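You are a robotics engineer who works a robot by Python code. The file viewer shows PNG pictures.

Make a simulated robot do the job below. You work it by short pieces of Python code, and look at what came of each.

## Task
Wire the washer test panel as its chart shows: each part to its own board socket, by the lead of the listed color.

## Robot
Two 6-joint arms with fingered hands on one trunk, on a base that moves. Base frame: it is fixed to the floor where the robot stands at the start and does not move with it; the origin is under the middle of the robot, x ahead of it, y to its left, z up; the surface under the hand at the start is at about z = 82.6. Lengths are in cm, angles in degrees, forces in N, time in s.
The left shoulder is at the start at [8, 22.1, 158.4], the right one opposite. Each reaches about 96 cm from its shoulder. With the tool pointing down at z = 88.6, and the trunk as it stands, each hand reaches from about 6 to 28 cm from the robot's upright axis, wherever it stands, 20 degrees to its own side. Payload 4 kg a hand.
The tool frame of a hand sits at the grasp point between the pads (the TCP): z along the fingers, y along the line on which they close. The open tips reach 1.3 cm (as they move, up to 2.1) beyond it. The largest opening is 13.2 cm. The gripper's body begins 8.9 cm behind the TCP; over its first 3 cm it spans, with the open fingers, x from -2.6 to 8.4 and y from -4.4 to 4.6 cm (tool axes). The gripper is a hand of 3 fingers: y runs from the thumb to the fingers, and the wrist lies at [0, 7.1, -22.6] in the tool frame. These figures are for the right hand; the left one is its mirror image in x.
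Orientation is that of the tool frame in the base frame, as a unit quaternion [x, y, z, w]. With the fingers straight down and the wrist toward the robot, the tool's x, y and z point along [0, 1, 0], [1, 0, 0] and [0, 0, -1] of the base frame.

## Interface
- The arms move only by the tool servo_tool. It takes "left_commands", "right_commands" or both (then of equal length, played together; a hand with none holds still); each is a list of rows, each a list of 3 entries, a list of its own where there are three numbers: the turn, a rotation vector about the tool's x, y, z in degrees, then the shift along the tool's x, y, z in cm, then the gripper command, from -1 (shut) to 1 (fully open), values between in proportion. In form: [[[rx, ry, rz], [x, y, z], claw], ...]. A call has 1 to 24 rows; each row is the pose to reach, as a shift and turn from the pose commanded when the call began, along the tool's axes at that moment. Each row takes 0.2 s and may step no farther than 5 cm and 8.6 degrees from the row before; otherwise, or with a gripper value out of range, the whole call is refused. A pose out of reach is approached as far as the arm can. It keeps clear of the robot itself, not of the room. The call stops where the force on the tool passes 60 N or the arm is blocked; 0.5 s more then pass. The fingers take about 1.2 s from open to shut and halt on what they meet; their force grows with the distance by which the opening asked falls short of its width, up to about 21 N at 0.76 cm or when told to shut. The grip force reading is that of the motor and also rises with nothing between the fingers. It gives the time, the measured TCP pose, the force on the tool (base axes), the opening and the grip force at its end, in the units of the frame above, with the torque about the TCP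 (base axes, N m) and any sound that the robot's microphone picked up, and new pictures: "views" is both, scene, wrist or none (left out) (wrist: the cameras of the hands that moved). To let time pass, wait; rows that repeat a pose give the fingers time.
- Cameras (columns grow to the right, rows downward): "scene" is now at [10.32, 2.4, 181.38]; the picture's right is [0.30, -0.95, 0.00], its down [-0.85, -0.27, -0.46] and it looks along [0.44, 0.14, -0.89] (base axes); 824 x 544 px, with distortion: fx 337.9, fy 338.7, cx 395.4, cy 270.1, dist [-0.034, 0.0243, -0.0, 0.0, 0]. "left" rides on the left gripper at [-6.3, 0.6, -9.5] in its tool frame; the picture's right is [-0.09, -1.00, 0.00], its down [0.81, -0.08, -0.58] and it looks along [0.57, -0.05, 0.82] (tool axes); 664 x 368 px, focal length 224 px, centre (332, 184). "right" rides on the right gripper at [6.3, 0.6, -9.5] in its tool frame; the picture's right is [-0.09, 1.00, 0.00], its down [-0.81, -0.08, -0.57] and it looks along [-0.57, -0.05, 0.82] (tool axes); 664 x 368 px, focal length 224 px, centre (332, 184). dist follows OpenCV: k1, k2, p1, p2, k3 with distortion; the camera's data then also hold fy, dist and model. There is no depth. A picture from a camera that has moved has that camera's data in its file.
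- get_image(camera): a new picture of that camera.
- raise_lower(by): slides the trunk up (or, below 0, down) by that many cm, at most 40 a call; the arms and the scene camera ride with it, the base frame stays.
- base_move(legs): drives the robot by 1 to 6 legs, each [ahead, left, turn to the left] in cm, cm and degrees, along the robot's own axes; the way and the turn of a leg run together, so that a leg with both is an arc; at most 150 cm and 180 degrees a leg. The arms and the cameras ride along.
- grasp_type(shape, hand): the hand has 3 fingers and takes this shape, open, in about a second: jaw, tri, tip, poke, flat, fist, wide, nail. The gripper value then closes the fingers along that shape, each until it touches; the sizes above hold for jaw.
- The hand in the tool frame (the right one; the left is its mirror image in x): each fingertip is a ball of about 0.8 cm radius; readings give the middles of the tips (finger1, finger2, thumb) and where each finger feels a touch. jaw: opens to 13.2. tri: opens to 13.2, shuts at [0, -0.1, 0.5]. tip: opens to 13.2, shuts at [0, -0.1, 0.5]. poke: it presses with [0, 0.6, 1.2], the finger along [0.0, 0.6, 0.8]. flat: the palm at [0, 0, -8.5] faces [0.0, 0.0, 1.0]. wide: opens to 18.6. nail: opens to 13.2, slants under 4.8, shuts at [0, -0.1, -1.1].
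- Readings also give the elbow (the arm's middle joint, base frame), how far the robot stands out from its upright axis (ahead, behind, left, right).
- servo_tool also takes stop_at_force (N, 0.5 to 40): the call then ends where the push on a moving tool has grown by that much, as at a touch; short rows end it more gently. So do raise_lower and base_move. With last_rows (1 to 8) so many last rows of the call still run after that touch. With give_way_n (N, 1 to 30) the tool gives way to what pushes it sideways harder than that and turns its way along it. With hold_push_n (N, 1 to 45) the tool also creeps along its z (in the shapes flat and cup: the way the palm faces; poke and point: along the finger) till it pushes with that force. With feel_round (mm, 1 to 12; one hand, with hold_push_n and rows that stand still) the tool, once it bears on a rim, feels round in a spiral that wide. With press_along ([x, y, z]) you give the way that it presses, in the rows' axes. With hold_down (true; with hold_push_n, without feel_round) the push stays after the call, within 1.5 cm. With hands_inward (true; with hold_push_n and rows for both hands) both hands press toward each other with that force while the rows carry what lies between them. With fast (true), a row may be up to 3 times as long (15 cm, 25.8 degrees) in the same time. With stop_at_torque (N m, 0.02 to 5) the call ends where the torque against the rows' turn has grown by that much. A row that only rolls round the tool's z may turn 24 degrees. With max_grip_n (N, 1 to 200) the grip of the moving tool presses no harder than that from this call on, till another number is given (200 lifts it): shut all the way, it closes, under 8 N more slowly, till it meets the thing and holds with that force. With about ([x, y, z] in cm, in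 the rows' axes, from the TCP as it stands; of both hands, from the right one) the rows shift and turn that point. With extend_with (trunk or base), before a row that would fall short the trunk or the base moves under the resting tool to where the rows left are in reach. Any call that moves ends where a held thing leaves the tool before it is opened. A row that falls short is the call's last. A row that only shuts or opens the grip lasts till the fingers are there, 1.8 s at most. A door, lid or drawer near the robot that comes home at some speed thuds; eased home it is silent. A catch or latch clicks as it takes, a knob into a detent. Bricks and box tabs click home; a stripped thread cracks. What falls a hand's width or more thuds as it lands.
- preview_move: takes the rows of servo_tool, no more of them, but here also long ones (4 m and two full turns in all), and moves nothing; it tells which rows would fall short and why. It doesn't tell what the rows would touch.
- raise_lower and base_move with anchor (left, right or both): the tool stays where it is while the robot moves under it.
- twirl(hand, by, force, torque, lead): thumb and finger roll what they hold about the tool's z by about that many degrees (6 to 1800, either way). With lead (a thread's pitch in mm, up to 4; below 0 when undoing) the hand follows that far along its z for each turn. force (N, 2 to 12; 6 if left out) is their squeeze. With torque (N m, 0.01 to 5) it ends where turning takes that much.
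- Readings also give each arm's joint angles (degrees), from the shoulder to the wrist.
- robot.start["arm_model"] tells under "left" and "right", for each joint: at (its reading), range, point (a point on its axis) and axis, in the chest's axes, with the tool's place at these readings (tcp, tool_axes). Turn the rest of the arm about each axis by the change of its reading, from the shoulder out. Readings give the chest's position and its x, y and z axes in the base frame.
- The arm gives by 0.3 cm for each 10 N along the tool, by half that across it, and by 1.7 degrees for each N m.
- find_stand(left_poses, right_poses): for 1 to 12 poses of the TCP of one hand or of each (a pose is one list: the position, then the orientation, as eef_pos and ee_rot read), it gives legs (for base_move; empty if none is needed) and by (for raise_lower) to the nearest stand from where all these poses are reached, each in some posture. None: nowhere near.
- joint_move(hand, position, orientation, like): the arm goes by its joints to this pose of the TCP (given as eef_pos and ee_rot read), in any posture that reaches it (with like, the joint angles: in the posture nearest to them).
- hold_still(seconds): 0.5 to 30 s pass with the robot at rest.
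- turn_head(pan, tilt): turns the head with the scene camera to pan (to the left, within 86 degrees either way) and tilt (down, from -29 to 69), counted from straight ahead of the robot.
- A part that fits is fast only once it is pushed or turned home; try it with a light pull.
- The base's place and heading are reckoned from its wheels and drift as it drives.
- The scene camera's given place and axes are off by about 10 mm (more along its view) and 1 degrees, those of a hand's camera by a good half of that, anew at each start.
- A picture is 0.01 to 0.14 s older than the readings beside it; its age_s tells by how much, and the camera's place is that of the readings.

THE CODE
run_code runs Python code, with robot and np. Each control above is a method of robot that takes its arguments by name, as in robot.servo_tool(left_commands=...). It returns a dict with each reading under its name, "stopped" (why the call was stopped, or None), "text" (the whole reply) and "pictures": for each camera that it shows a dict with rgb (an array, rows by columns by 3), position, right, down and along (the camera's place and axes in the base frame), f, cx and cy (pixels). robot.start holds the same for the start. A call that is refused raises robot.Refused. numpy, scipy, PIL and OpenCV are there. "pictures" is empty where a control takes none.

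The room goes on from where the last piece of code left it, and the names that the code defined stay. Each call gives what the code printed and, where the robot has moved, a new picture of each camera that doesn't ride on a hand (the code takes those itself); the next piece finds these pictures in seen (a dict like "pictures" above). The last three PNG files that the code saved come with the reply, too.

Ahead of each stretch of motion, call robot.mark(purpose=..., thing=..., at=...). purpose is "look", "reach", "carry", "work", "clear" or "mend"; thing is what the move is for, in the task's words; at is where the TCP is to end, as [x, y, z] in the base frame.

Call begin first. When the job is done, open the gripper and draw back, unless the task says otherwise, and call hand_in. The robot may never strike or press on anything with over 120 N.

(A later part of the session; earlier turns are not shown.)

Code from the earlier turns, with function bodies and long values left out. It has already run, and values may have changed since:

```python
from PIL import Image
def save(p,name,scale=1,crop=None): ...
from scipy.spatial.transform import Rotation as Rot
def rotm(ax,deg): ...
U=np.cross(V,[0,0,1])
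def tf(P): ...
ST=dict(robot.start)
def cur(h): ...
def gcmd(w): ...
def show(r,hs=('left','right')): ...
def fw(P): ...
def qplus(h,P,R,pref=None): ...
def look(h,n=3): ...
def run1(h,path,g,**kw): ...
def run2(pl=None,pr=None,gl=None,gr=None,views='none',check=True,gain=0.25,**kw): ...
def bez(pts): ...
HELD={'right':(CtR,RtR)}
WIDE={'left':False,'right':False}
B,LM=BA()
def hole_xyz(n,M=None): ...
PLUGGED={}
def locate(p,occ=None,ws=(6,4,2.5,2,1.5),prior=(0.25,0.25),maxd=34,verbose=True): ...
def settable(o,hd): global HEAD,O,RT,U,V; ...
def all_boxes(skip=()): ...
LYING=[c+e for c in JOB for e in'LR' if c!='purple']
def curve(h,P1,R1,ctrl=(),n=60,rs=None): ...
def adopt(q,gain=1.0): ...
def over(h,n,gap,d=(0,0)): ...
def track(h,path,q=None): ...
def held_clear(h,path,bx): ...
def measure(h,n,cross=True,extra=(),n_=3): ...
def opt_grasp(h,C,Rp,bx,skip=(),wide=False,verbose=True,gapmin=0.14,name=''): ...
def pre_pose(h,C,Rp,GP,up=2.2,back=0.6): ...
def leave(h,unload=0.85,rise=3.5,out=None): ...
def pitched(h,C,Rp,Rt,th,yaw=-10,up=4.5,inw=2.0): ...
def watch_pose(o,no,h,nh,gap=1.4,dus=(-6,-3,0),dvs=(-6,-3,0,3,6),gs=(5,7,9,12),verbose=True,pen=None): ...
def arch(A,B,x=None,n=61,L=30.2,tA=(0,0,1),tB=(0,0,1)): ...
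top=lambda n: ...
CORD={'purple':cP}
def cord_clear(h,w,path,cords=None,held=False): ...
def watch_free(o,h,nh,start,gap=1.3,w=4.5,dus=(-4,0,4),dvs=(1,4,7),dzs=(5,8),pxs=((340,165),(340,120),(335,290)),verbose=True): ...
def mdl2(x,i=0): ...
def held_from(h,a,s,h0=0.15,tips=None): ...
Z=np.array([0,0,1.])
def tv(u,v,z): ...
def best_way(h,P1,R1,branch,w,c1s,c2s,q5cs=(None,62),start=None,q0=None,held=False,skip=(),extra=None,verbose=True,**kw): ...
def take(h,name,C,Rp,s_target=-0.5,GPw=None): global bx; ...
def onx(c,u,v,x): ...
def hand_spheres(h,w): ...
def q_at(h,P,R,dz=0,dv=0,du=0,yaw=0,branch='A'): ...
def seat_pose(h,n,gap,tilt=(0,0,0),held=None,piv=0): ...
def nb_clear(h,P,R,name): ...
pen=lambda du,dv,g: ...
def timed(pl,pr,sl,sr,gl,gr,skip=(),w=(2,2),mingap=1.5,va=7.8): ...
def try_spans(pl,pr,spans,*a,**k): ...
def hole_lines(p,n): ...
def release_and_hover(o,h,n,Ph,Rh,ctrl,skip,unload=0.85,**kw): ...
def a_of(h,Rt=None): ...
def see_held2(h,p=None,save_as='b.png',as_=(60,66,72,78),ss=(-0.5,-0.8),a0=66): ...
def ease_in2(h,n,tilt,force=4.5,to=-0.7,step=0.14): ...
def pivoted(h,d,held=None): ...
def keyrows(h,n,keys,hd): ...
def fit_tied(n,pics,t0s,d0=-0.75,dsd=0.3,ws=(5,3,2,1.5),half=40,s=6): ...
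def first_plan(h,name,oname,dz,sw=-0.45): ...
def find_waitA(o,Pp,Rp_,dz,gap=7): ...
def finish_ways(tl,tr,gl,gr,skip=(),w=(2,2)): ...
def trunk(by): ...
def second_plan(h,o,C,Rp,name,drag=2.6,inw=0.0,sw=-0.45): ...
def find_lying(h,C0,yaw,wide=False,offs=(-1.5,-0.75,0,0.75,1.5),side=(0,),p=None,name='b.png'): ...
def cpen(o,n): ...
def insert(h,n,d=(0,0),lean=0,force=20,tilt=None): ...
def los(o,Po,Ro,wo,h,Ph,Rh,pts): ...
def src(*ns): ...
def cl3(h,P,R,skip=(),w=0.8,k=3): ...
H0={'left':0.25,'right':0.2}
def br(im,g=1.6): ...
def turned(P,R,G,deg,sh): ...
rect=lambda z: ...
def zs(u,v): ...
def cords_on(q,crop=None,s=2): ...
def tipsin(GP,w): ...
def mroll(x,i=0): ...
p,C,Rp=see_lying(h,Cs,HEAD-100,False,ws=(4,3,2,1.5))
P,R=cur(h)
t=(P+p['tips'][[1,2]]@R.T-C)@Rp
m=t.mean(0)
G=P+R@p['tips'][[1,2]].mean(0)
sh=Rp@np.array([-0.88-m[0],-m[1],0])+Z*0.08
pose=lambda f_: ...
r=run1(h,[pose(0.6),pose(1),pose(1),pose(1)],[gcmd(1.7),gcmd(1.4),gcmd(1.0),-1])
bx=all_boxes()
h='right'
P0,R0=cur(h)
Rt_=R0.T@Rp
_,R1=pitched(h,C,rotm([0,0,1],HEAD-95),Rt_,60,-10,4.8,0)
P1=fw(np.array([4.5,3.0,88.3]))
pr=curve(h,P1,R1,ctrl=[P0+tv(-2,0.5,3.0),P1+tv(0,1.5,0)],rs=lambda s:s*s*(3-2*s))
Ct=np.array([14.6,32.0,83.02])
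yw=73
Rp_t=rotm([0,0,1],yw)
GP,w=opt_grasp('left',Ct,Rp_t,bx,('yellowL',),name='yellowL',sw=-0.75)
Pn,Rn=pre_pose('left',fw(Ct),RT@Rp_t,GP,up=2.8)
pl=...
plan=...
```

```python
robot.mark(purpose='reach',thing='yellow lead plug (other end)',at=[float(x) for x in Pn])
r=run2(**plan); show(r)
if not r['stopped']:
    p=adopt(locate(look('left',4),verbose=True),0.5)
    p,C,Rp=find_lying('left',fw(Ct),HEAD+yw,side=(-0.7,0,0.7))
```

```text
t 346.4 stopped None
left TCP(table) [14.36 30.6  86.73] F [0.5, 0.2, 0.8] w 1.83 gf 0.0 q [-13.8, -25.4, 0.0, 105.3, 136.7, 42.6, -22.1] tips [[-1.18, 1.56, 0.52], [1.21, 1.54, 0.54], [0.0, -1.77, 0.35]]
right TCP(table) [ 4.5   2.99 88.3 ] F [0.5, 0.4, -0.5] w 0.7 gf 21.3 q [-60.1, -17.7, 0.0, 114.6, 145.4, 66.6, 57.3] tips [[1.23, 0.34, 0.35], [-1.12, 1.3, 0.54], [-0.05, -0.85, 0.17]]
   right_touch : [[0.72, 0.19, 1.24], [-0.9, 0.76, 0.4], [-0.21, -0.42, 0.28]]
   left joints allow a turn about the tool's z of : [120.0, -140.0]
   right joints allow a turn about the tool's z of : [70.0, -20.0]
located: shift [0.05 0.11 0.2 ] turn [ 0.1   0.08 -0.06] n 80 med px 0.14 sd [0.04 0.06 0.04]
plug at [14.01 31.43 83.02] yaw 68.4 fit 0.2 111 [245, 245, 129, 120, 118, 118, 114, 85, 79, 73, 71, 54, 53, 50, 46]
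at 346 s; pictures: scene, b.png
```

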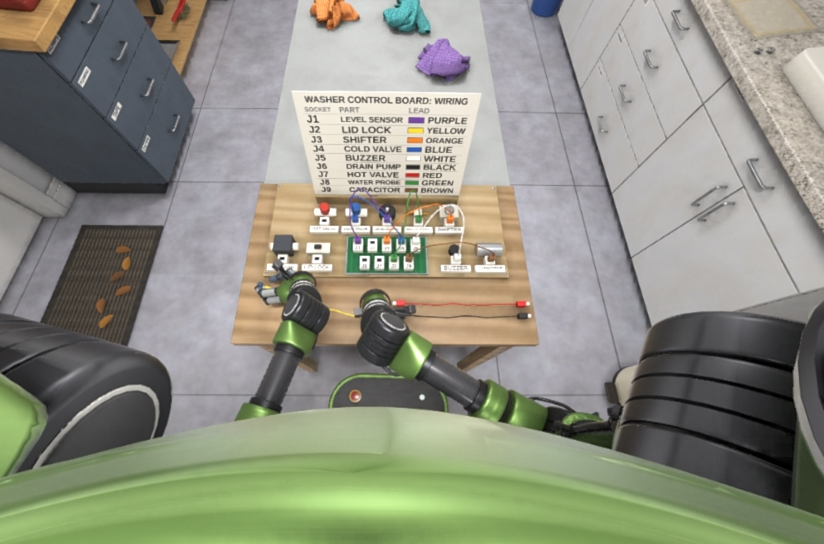

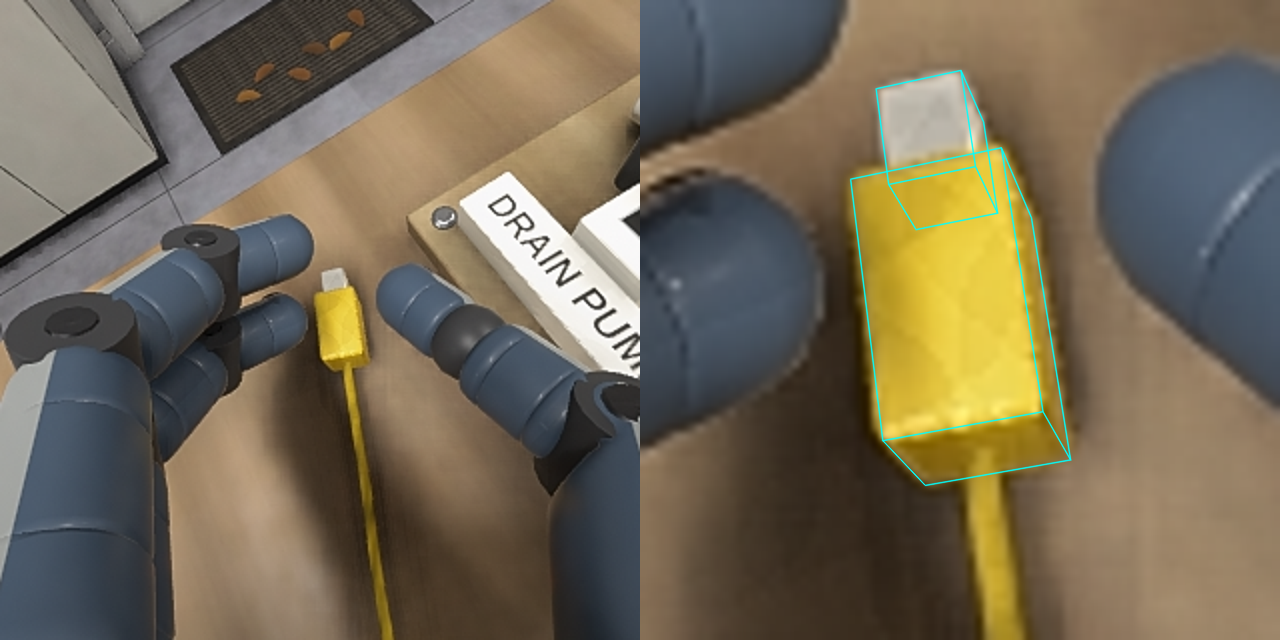

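```python
for s in(-0.6,-0.8):
    hd=held_from('left',64,s,0.2); P,R=seat_pose('left','lid',-0.9,(0,0,0),hd); print(s,cl3('left',P,R,skip=('lid',)),cl3('left',P,R,skip=('lid',),w=1.9,k=2),q_at('left',P,R)[-1].round())
print(bx['Plid'],bx['Ppump'],[ (k,v) for k,v in bx.items() if k.startswith('Phot')])
GPw=opt_grasp('left',tf(C),RT.T@Rp,bx,('yellowL',),name='yellowL',sw=-0.78)
p,C,Rp,ok=take('left','yellowL',C,Rp,s_target=-0.8,GPw=GPw)
```

```text
-0.6 [('Plid', 0.59), ('llid', 2.04), ('panel', 2.85)] [('Plid', 0.81), ('llid', 1.1)] 138.0
-0.8 [('Plid', 0.77), ('llid', 2.24), ('panel', 3.05)] [('Plid', 1.01), ('llid', 1.28)] 138.0
((np.float64(24.2), np.float64(15.8), 0), (np.float64(27.0), np.float64(22.2), np.float64(85.6065592564303))) ((np.float64(24.299999999999997), np.float64(26.0), 0), (np.float64(28.599999999999998), np.float64(31.0), np.float64(87.2565592564303))) [('Phot', ((36.5, 17.4, 0), (39.2, 18.6, 87.6))), ('Phot2', ((36.85, 16.65, 0), (38.85, 19.35, 87.6)))]
yellowL a,eps,psi,s0,h0,dy,w [56.    3.   -0.01 -0.78  0.15 -0.    1.6 ] gaps [0.3  0.39] tips s,h [-0.75  0.05 -0.83  0.22] [('panel', np.float64(1.43)), ('lpump', np.float64(1.84)), ('llid', np.float64(2.19))]
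lowest tip over table 0.06 [('panel', (1.43, 46)), ('lpump', (1.84, 47)), ('llid', (2.19, 47))]
down: stopped in row 10 (left hand): the force on the tool changed [-0.6, -0.6, 0.5] touch [None, None, [0.5, -1.93, 1.52]] z against plan -0.09
plug at [13.98 31.44 83.02] moved [-0.03  0.01  0.  ] yaw 67.9 fit 0.41 93
tips in plug frame [[0.53, 0.75, 1.93], [-0.67, 1.64, 0.07], [-0.92, -1.79, 0.05]]
closed: w 1.2 gf 15.2 F [0.1, 0.2, 1.7] tips [[-1.25, 0.56, 0.17], [1.15, 1.39, 0.39], [-0.03, -0.9, 0.23]] touch [[-0.69, 0.41, 1.14], [0.91, 0.94, 0.36], [0.29, -0.28, 0.26]]
pinch at s -0.80
at 350 s; pictures: scene, a.png
```

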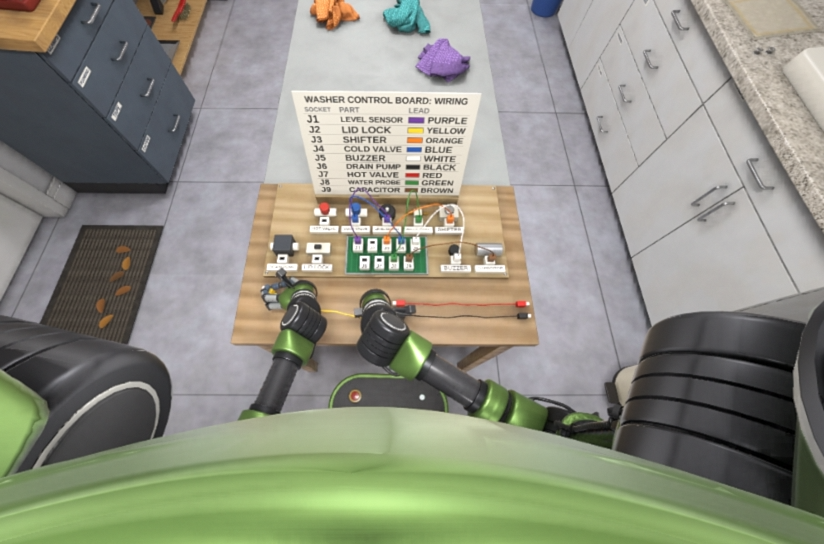

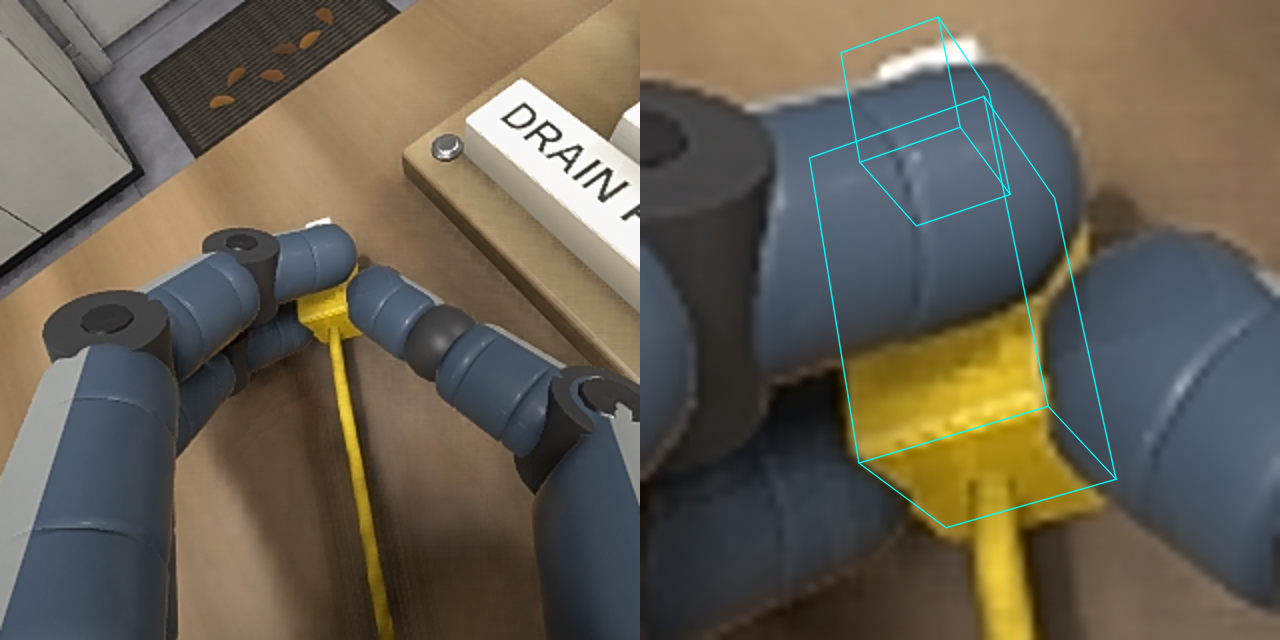

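```python
HELD['left']=held_from('left',64,-0.8,0.2)
see_held2('right',as_=(54,60,66),ss=(-0.7,-1.0),a0=62)
h='right'; hd=HELD[h]
for t,pv,g in((0,0,-0.85),(-6,0,-0.25),(-6,0,-0.45),(-3,12,-0.85),(-3,16,-0.85),(-3,20,-0.85)):
    P,R=seat_pose(h,'J2',g,(t,0,0),pivoted(h,pv,hd)); print(t,pv,g,nb_clear(h,P,R,'plJ3'),[q_at(h,P,R,dz=d)[-1].round() for d in(0,6,11.5)],cl3(h,P,R,skip=('J2','plJ3'),k=2),cord_clear(h,0.8,[(P,R)])[0][:2])
```

```text
score 7.5 scale 0.965 sd [0.04 0.06 0.09 1.99 1.06 2.47] n 11 med px 0.12 a 63.9    tips in plug frame [[-0.2, 0.53, 1.79], [-1.04, -1.26, 0.17], [-0.89, 1.23, 0.22]] nose tip in tool [0.58 0.28 3.21] 
0 0 -0.85 -0.39 [np.float64(168.0), np.float64(159.0), np.float64(146.0)] [('J3', 1.24), ('plJ4', 2.6)] (-0.8, 'green')
-6 0 -0.25 0.52 [np.float64(174.0), np.float64(168.0), np.float64(159.0)] [('J3', 2.06), ('plJ1', 2.5)] (-0.6, 'blue')
-6 0 -0.45 0.37 [np.float64(174.0), np.float64(167.0), np.float64(158.0)] [('J3', 1.88), ('plJ1', 2.47)] (-0.8, 'blue')
-3 12 -0.85 0.32 [np.float64(179.0), np.float64(176.0), np.float64(171.0)] [('J3', 1.67), ('plJ1', 2.58)] (-1.6, 'blue')
-3 16 -0.85 0.47 [np.float64(181.0), np.float64(179.0), np.float64(176.0)] [('J3', 1.77), ('plJ1', 2.55)] (-1.5, 'blue')
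-3 20 -0.85 0.59 [np.float64(183.0), np.float64(182.0), np.float64(181.0)] [('J3', 1.87), ('plJ1', 2.51)] (-1.5, 'green')
at 350 s; pictures: b.png
```

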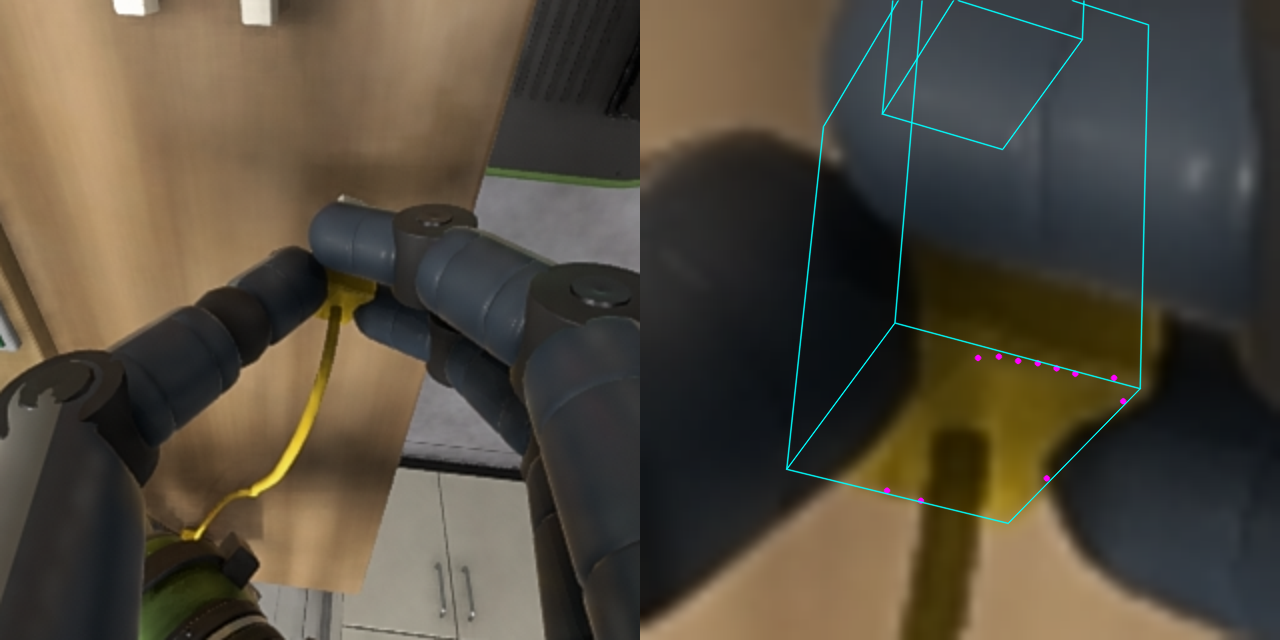

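```python
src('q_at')
for n,nb in(('J2','plJ3'),('J7','plJ8')):
  for t,ln,yw,pv in((-3,0,0,12),(-3,0,2,12),(-3,-3,2,12),(-3,3,2,12),(-5,0,2,8),(-4,0,2,10)):
    P,R=seat_pose(h,n,-0.85,(t,ln,yw),pivoted(h,pv,hd)); print(n,t,ln,yw,pv,nb_clear(h,P,R,nb),[int(q_at(h,P,R,dz=11.5,**k)[-1].round()) for k in({},dict(dv=4),dict(dv=8),dict(du=-4),dict(du=-8),dict(du=4),dict(yaw=5),dict(yaw=-5))])
```

```text
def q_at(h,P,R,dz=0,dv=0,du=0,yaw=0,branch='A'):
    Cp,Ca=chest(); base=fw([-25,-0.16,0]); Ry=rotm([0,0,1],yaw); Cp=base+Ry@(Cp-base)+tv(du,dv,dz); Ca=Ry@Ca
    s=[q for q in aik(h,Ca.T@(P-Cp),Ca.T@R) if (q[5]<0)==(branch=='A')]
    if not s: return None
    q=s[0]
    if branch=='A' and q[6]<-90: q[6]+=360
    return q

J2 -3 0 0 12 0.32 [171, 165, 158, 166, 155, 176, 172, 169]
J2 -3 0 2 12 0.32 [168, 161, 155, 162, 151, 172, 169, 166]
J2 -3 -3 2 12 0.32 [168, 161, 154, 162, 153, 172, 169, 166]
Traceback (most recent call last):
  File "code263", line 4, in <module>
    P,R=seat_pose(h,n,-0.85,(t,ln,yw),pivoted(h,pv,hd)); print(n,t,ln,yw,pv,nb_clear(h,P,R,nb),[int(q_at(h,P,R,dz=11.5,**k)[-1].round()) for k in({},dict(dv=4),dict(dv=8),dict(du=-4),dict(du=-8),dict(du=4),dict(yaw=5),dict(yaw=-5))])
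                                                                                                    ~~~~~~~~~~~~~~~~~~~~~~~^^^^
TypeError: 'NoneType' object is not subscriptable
at 350 s; pictures: none, as the robot has not moved
```

```python
robot.mark(purpose='carry',thing='yellow lead to lid lock and J2 sockets',at=[float(x) for x in over('left','lid',1.4)[0]])
trunk(11.5)
PL1,RL1=over('left','lid',1.4)
PR1,RR1=watch_pose('right','J2','left','lid',dus=(-16,-13,-10),dvs=(-8,-5,-2,1),gs=(2.5,4,6),pen=cpen('right','J2'))
pl=best_way('left',PL1,RL1,'A',0.8,[(0,-2,-2),(-2,-4,0),(0,0,0),(-4,0,0)],[(-4,3,4),(-8,4,4),(-2,0,6),(-6,0,6)],held=True)
pr=best_way('right',PR1,RR1,'A',0.8,[(2,0,-2),(0,-3,0),(3,-2,0),(0,0,-3)],[(-4,-2,3),(-2,0,4),(-6,-3,2)],held=True)
plan=try_spans(pl,pr,[((0,22),(0,19)),((0,24),(0,22))],-1,-1,w=(0.8,0.8))
```

```text
trunk [24.26, 19.29, 158.19] None
left [-0.04  0.12 -0.13]
right [-0.06 -0.08  0.04]
(np.float64(10.1), -13, 1, 4, np.float64(0.36), [223.0, 182.0], np.float64(28.2), np.float64(15.5), np.float64(19.5), 5)
(np.float64(10.4), -16, 1, 2.5, np.float64(0.69), [189.0, 188.0], np.float64(28.3), np.float64(16.2), np.float64(20.8), 5)
(np.float64(11.3), -10, 1, 6, np.float64(0.18), [255.0, 173.0], np.float64(28.8), np.float64(15.3), np.float64(18.8), 5)
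(np.float64(13.2), -13, 1, 2.5, np.float64(0.09), [219.0, 194.0], np.float64(27.6), np.float64(15.3), np.float64(19.3), 8)
(np.float64(19.9), -10, -2, 2.5, np.float64(-0.31), [249.0, 189.0], np.float64(24.5), np.float64(11.8), np.float64(15.4), 4)
(np.float64(20.6), -10, 1, 4, np.float64(-0.3), [251.0, 188.0], np.float64(27.9), np.float64(14.9), np.float64(18.4), 8)
left 17.9 ((0, -2, -2), (-2, 0, 6), 62) {'cost': 16.6, 'L': 17.0, 'body': 4.0, 'margin': 27.0, 'scene': 0.0, 'cord': 0.0}
left 18.0 ((-2, -4, 0), (-2, 0, 6), 62) {'cost': 16.6, 'L': 17.0, 'body': 3.8, 'margin': 27.0, 'scene': 0.0, 'cord': 0.0}
right 12.1 ((0, 0, -3), (-6, -3, 2), None) {'cost': 9.9, 'L': 14.0, 'body': 36.9, 'margin': 5.0, 'scene': 0.0, 'cord': 0.0}
right 12.3 ((2, 0, -2), (-6, -3, 2), None) {'cost': 10.1, 'L': 13.0, 'body': 36.9, 'margin': 5.0, 'scene': 0.0, 'cord': 0.0}
rows 22 arm gap 6.7 margins 35 5 body 4 38
 clear L ('Plid', (3.0, 18)) R ('J7', (6.87, 18)) TCP span max 29.4 end q [ 18.   3.   0.  74.  55. -66. 124.] [-24.  -9.   0.  92.  36. -40. 167.]
 fast False max turn 7.5 min|q6| 1.4 3.4 spans [29, 29, 29, 29, 28, 28, 27, 27, 26, 25, 24, 23, 22, 22, 21, 20, 20, 19, 19, 19, 19, 19]
at 352 s; pictures: scene
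```

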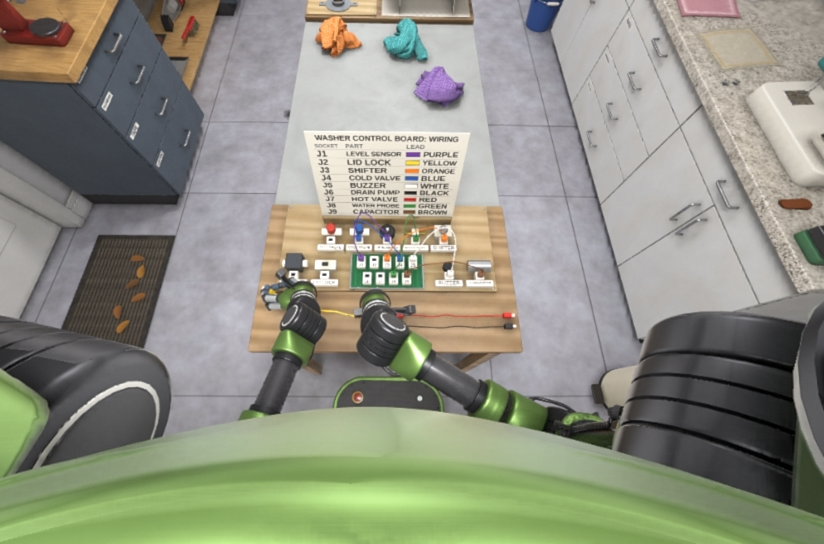

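```python
r=run2(**plan); show(r)
if not r['stopped']:
    see_held2('left'); qo,qx,off=measure('left','lid'); save(qx[0],'c.png',2)
```

```text
t 357.3 stopped None
left TCP(table) [23.03 19.61 89.85] F [0.5, 1.0, 0.6] w 0.65 gf 21.2 q [18.1, 3.0, 0.0, 73.5, 54.9, -66.1, 123.9] tips [[-1.22, 0.0, 0.01], [1.22, 1.41, 0.55], [-0.05, -0.82, 0.23]]
right TCP(table) [14.91  2.15 92.69] F [0.0, 1.3, 0.5] w 0.75 gf 21.1 q [-23.5, -9.3, 0.0, 91.5, 35.5, -39.4, 166.5] tips [[1.17, -0.08, 0.0], [-1.25, 1.12, 0.41], [-0.01, -1.04, 0.34]]
   left_touch : [None, [0.86, 0.96, 0.45], [0.2, -0.31, 0.29]]
   right_touch : [None, [-0.97, 0.69, 0.38], [-0.2, -0.59, 0.36]]
   left joints allow a turn about the tool's z of : [120.0, -30.0]
   right joints allow a turn about the tool's z of : [0.0, -150.0]
score 21.5 scale 0.962 sd [0.06 0.04 0.08 1.05 0.8  1.16] n 23 med px 0.09 a 67.9    tips in plug frame [[-0.52, -1.21, 1.59], [-0.82, 1.29, 0.22], [-0.82, -1.29, 0.18]] nose tip in tool [-0.35  0.42  3.13] 
left fused: change [ 0.02  0.   -0.01 -1.23 -1.96  1.  ] k [0.965, 1.028] a 66.1 cross pts [77] tips [[-0.51, -1.23, 1.6], [-0.82, 1.3, 0.29], [-0.86, -1.28, 0.2]]
nose against lid [ 0.17 -0.25  1.46] tilt [-2.78  0.89  3.76]
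at 357 s; pictures: scene, b.png, a.png, c.png
```

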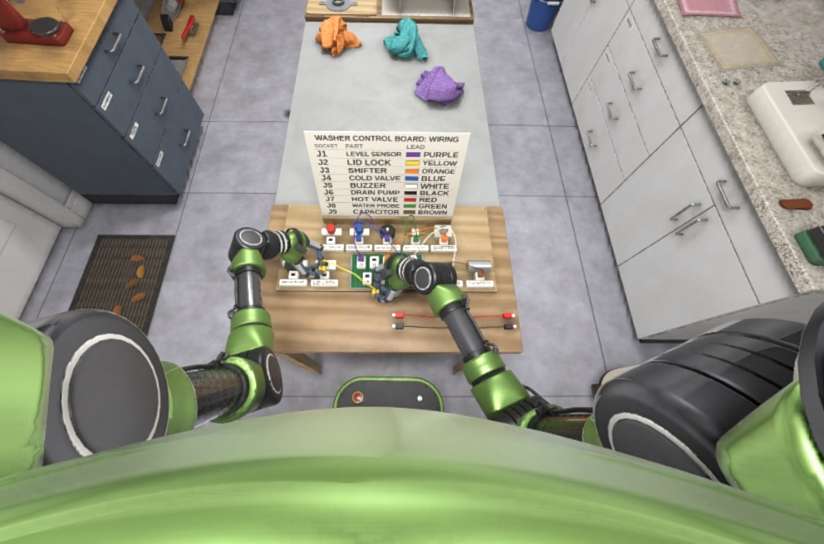

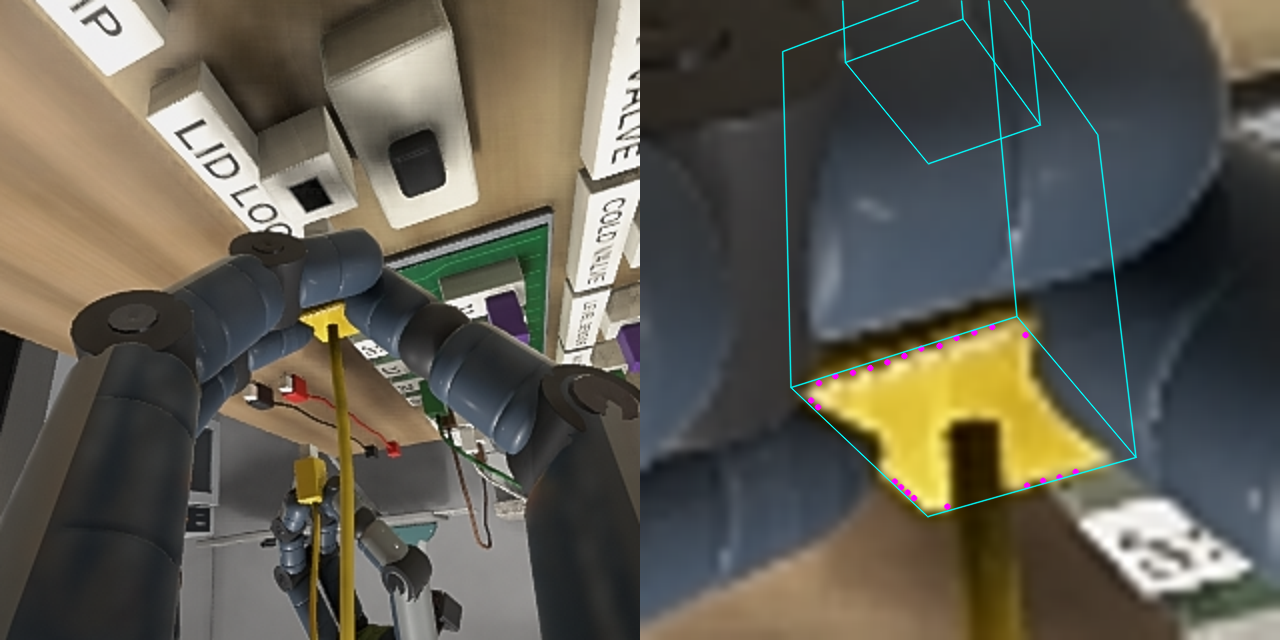

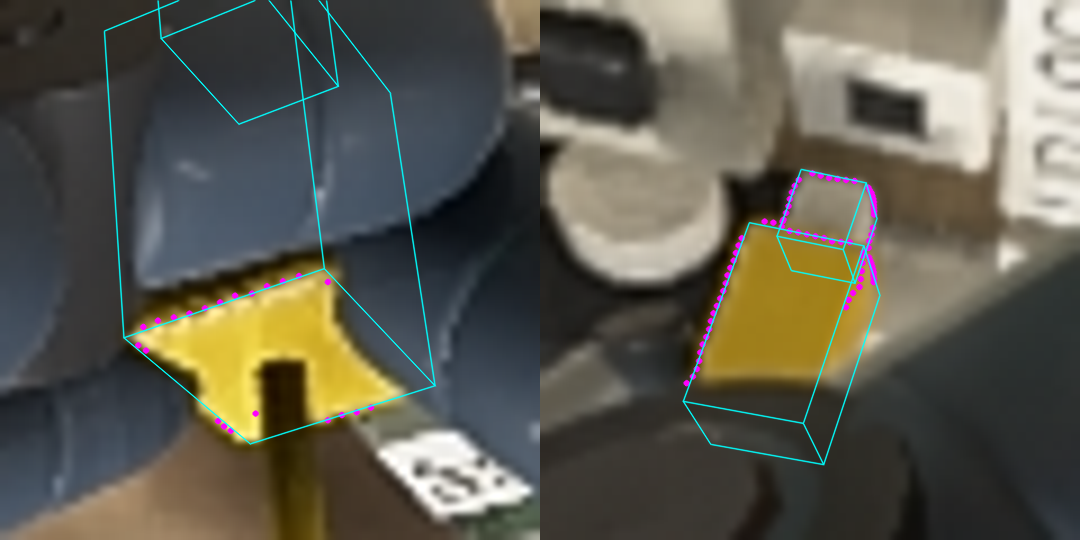

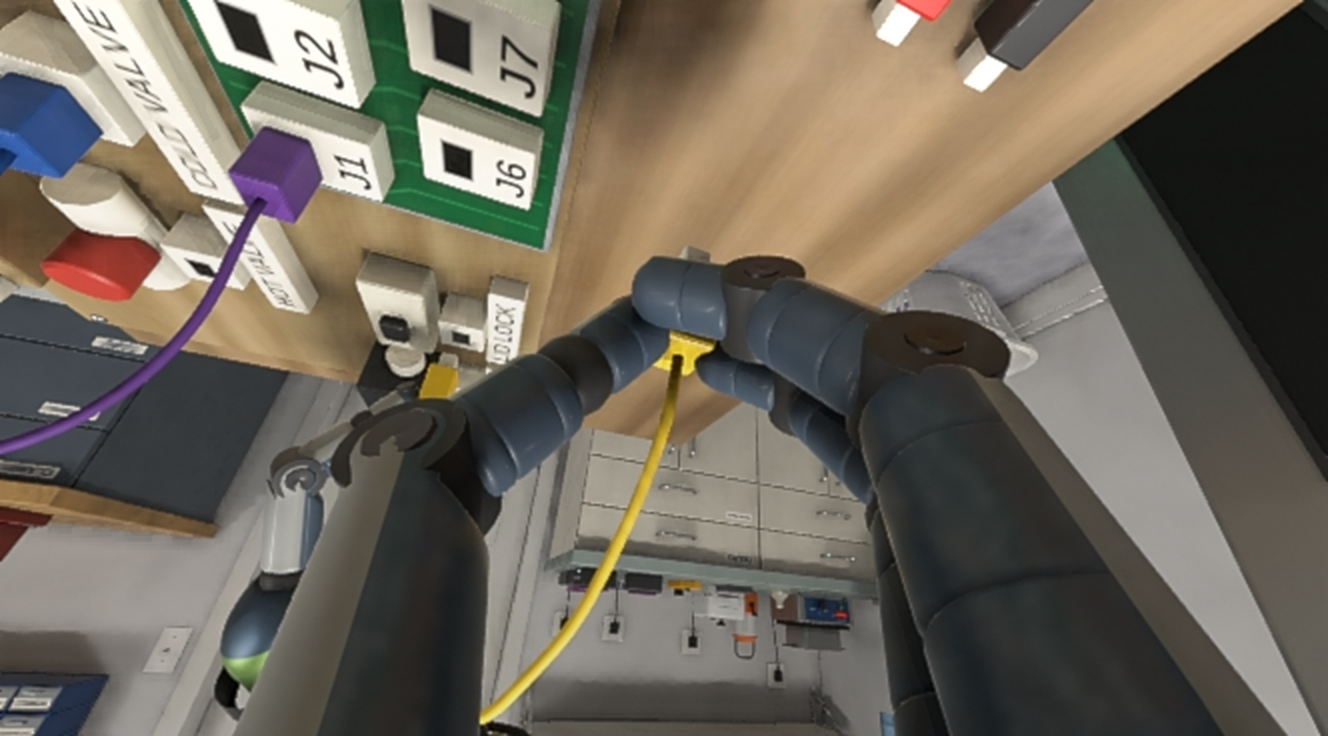

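```python
r,ok=insert('left','lid')
if ok:
    qr=locate(look('right',4),verbose=False); Image.fromarray(fit_tied('lid',[qr],[(0,0,0)],half=30,s=9)).save('b.png')
```

```text
rows 12 | stopped in row 11 (lef F [0.1, -0.3, 1.0] heard None touch [None, [1.02, 0.85, 0.4], [0.15, -0.27, 0.26]]
left fused: change [ 0.01 -0.03 -0.03 -0.72 -0.57  1.3 ] k [0.967, 1.036] a 65.8 cross pts [98] tips [[-0.53, -1.21, 1.62], [-0.81, 1.22, 0.25], [-0.85, -1.22, 0.07]]
nose against lid [-0.01 -0.09 -0.23] tilt [-0.19  1.94  1.5 ]
push:  F [-4.3, -1.7, 18.1] heard snap tips [[-1.22, 0.0, 0.01], [1.2, 1.49, 0.5], [0.02, -0.68, 0.23]] touch [None, [0.91, 1.06, 0.29], [0.1, -0.2, 0.23]]
lid depth, tilt [-0.81  2.95  0.94  0.35] med 0.17 79
at 363 s; pictures: scene, a.png, b.png
```

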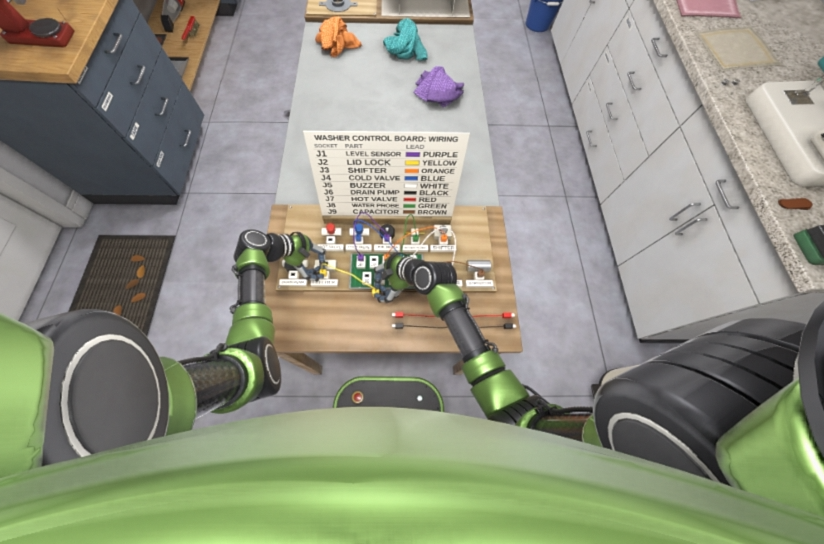

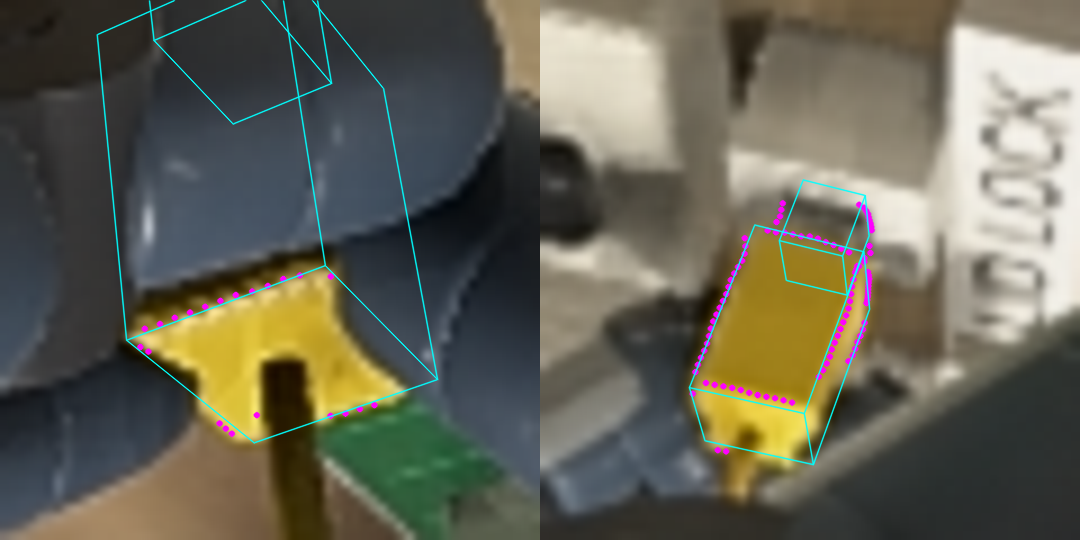

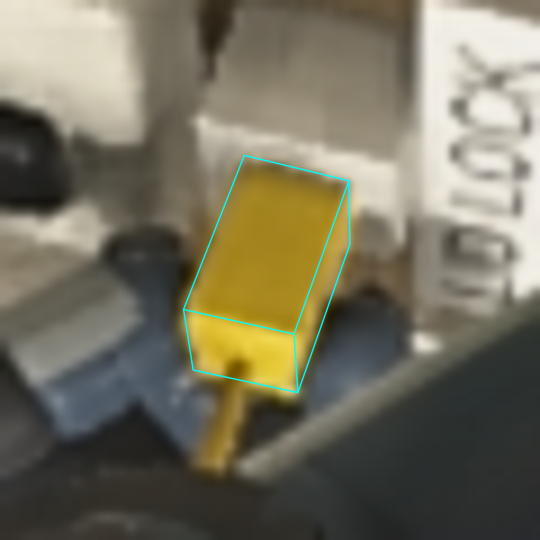

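```python
PLUGGED['lid']='yellow'; bx=all_boxes()
see_held2('right',as_=(60,66,72),ss=(-0.7,-1.0),a0=64)
h='right'; Ph,Rh=seat_pose(h,'J2',1.4,(-6,0,1.5)); print(q_at(h,Ph,Rh))
a0,a1=leave('left',0.85); P0,R0=a0; tips=np.array(ST['left_fingertips']); print((tips[1]+tips[2])/2)
Po,Ro=watch_free('left','right','J2',a0,w=2.0,dus=(-11,-8),dvs=(-9,-6,-3,0),dzs=(3,5,7),pxs=((340,165),(340,120),(440,150))); print(tf(Po))
P,R=cur(h)
for dv in(0,1.5,3):
    pr=curve(h,Ph,Rh,ctrl=[P+tv(4,dv,-1),Ph+tv(-4,dv,0.8)]); print(dv,[cord_clear(h,0.8,[p_],held=True)[0][:2] for p_ in pr[20::8]],min(c[0] for c in held_clear(h,pr[::3],bx)),max(q[6] for q in track(h,pr[::5])))
```

```text
score 17.2 scale 0.965 sd [0.05 0.04 0.09 1.22 0.9  1.55] n 22 med px 0.12 a 67.3    tips in plug frame [[-0.66, 0.93, 1.75], [-1.07, -1.25, 0.16], [-0.88, 1.23, 0.24]] nose tip in tool [0.37 0.25 3.26] 
[-22.5   13.15   0.    64.33  29.55 -37.88 162.03]
[0.61 0.4  0.36]
[7.9, -8, -9, 3, None, 1.04, [558.0, 113.0], 21.4, 7.9, 0, 5.28, 7.6, 39]
[8.3, -8, -9, 5, None, 1.05, [541.0, 92.0], 22.5, 8.5, 0, 7.01, 8.3, 36]
[8.4, -8, -6, 3, None, 0.76, [544.0, 140.0], 23.7, 10.3, 0, 6.22, 8.4, 43]
[15.03 10.7  90.73]
0 [(3.8, 'green'), (2.9, 'green'), (2.1, 'blue'), (0.6, 'orange'), (-0.2, 'blue'), (-0.8, 'blue')] 1.4 166.7895852126746
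1.5 [(4.4, 'brown'), (3.7, 'green'), (2.0, 'orange'), (0.7, 'orange'), (0.0, 'orange'), (-0.8, 'blue')] 1.4 167.7041312937433
3 [(4.7, 'green'), (3.1, 'green'), (1.8, 'green'), (0.6, 'green'), (-0.3, 'green'), (-0.8, 'blue')] 1.4 169.60368587054973
at 363 s; pictures: b.png
```

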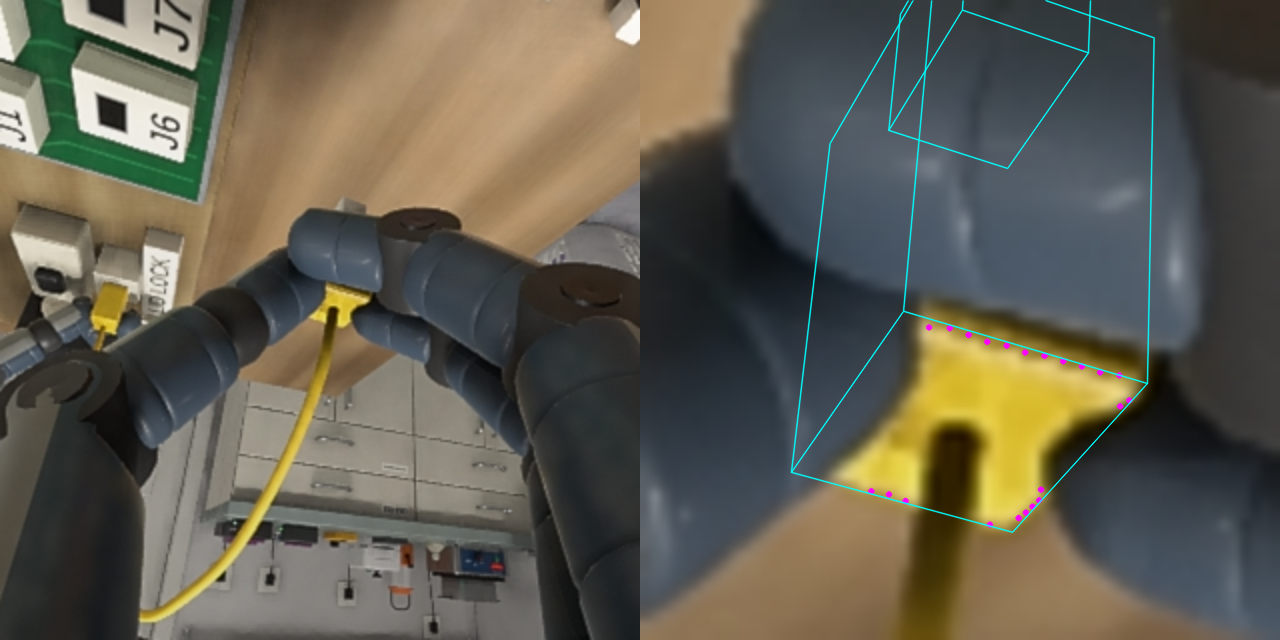

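```python
B_=top('J2')+[0,0,2.3]; CORD['yellow']=arch(top('lid'),B_,arch(top('lid'),B_))
P1=P0-U*0.2; Po=P0+tv(-9,-7.5,3); f_=bez([P1,P1+tv(0,2,2.5),P1+tv(-1,6,4),P1+tv(-11,3,3.5),Po]); pl=[(f_(s),R0) for s in np.linspace(0,1,41)]
print(los('left',Po,R0,1.9,'right',Ph,Rh,[fw(hole_xyz('J2')+[0,0,z]) for z in(0.1,1.4,2.8)]))
pr=curve(h,Ph,Rh,ctrl=[P+tv(4,0.7,-1),Ph+tv(-4,1,0.8)])
plan=try_spans(pl,pr,[((4,17),(1,11)),((4,19),(1,12))],lambda i:-1 if i==0 else gcmd(1.9),-1,skip=('lid','pllid'),w=(1.9,0.8))
plan['pl'][0]=(P0,R0)
print([cl3('left',*p_,w=1.9,k=1) for p_ in plan['pl'][3:9]]); print([cord_clear('left',1.9,[p_])[0][:2] for p_ in plan['pl'][3:]])
```

```text
(np.float64(1.0290033061325894), array([568.98, 122.33]), np.float64(22.916706760493955))
rows 17 arm gap 9.2 margins 41 5 body 36 83
 clear L ('Plid', (1.15, 36)) R ('plJ3', (1.84, 18)) TCP span max 21.0 end q [  8. -13.   0.  92.  52. -61. 131.] [-23.  13.   0.  64.  29. -38. 162.]
 fast False max turn 1.2 min|q6| 6.0 6.0 spans [20, 19, 19, 18, 18, 18, 18, 19, 20, 21, 21, 20, 20, 19, 18, 17, 16]
[[('pllid', 0.32)], [('pllid', 0.46)], [('pllid', 0.78)], [('pllid', 1.48)], [('pllid', 2.33)], [('pllid', 2.87)]]
[(0.9, 'yellow'), (1.0, 'yellow'), (1.1, 'yellow'), (1.4, 'yellow'), (1.9, 'yellow'), (2.4, 'yellow'), (2.5, 'yellow'), (2.4, 'yellow'), (2.6, 'yellow'), (3.1, 'yellow'), (3.8, 'yellow'), (4.2, 'yellow'), (4.4, 'yellow'), (4.5, 'yellow')]
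at 363 s; pictures: scene
```

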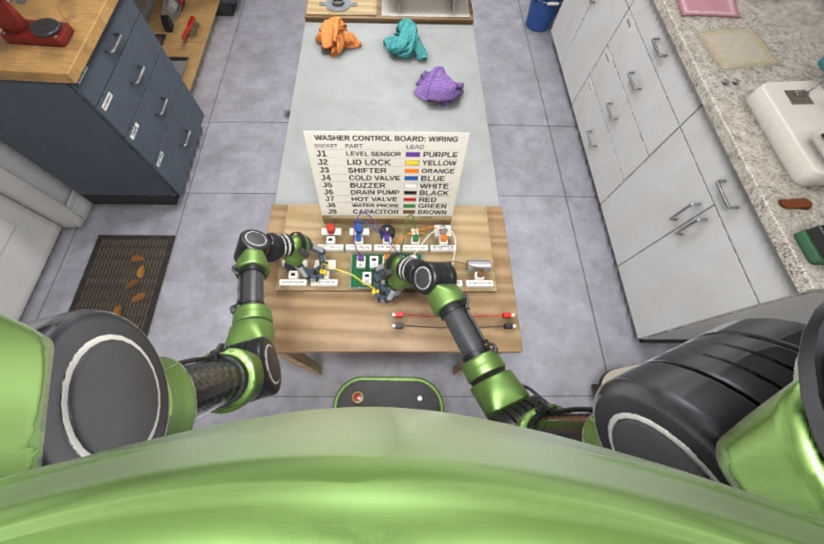

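```python
robot.mark(purpose='carry',thing='yellow plug to J2 socket',at=[float(x) for x in Ph])
r=run2(**plan); show(r)
if not r['stopped']:
    see_held2('right',as_=(60,66,72),ss=(-0.7,-1.0)); qo,qx,off=measure('right','J2'); save(qx[0],'c.png',2)
```

```text
t 366.6 stopped None
left TCP(table) [13.95 12.22 90.67] F [0.2, -0.3, 0.2] w 1.96 gf 0.0 q [7.9, -13.1, 0.0, 91.7, 51.9, -60.9, 129.9] tips [[-1.21, 1.71, 0.46], [1.16, 1.61, 0.43], [0.05, -1.88, 0.34]]
right TCP(table) [27.83  3.51 90.18] F [0.4, 0.4, 0.5] w 0.66 gf 21.0 q [-22.6, 12.9, 0.0, 64.7, 29.2, -38.4, 162.2] tips [[1.17, -0.08, 0.0], [-1.23, 1.55, 0.59], [0.02, -0.69, 0.13]]
   right_touch : [None, [-0.95, 1.04, 0.53], [-0.16, -0.18, 0.26]]
   left joints allow a turn about the tool's z of : [90.0, -30.0]
   right joints allow a turn about the tool's z of : [0.0, -90.0]
score 11.7 scale 0.964 sd [0.05 0.05 0.07 1.43 1.02 1.68] n 19 med px 0.14 a 64.9    tips in plug frame [[-0.55, 1.27, 1.59], [-1.21, -1.35, 0.38], [-0.96, 1.24, 0.35]] nose tip in tool [0.63 0.11 3.27] 
right fused: change [-0.01  0.12  0.14  3.2  -5.28 -0.57] k [0.981, 1.095] a 59.7 cross pts [101] tips [[-0.43, 1.23, 1.43], [-1.16, -1.46, 0.42], [-0.95, 1.13, 0.23]]
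nose against J2 [ 0.23 -0.37  1.41] tilt [-12.44  -9.06  -6.52]
at 367 s; pictures: scene, b.png, a.png, c.png
```

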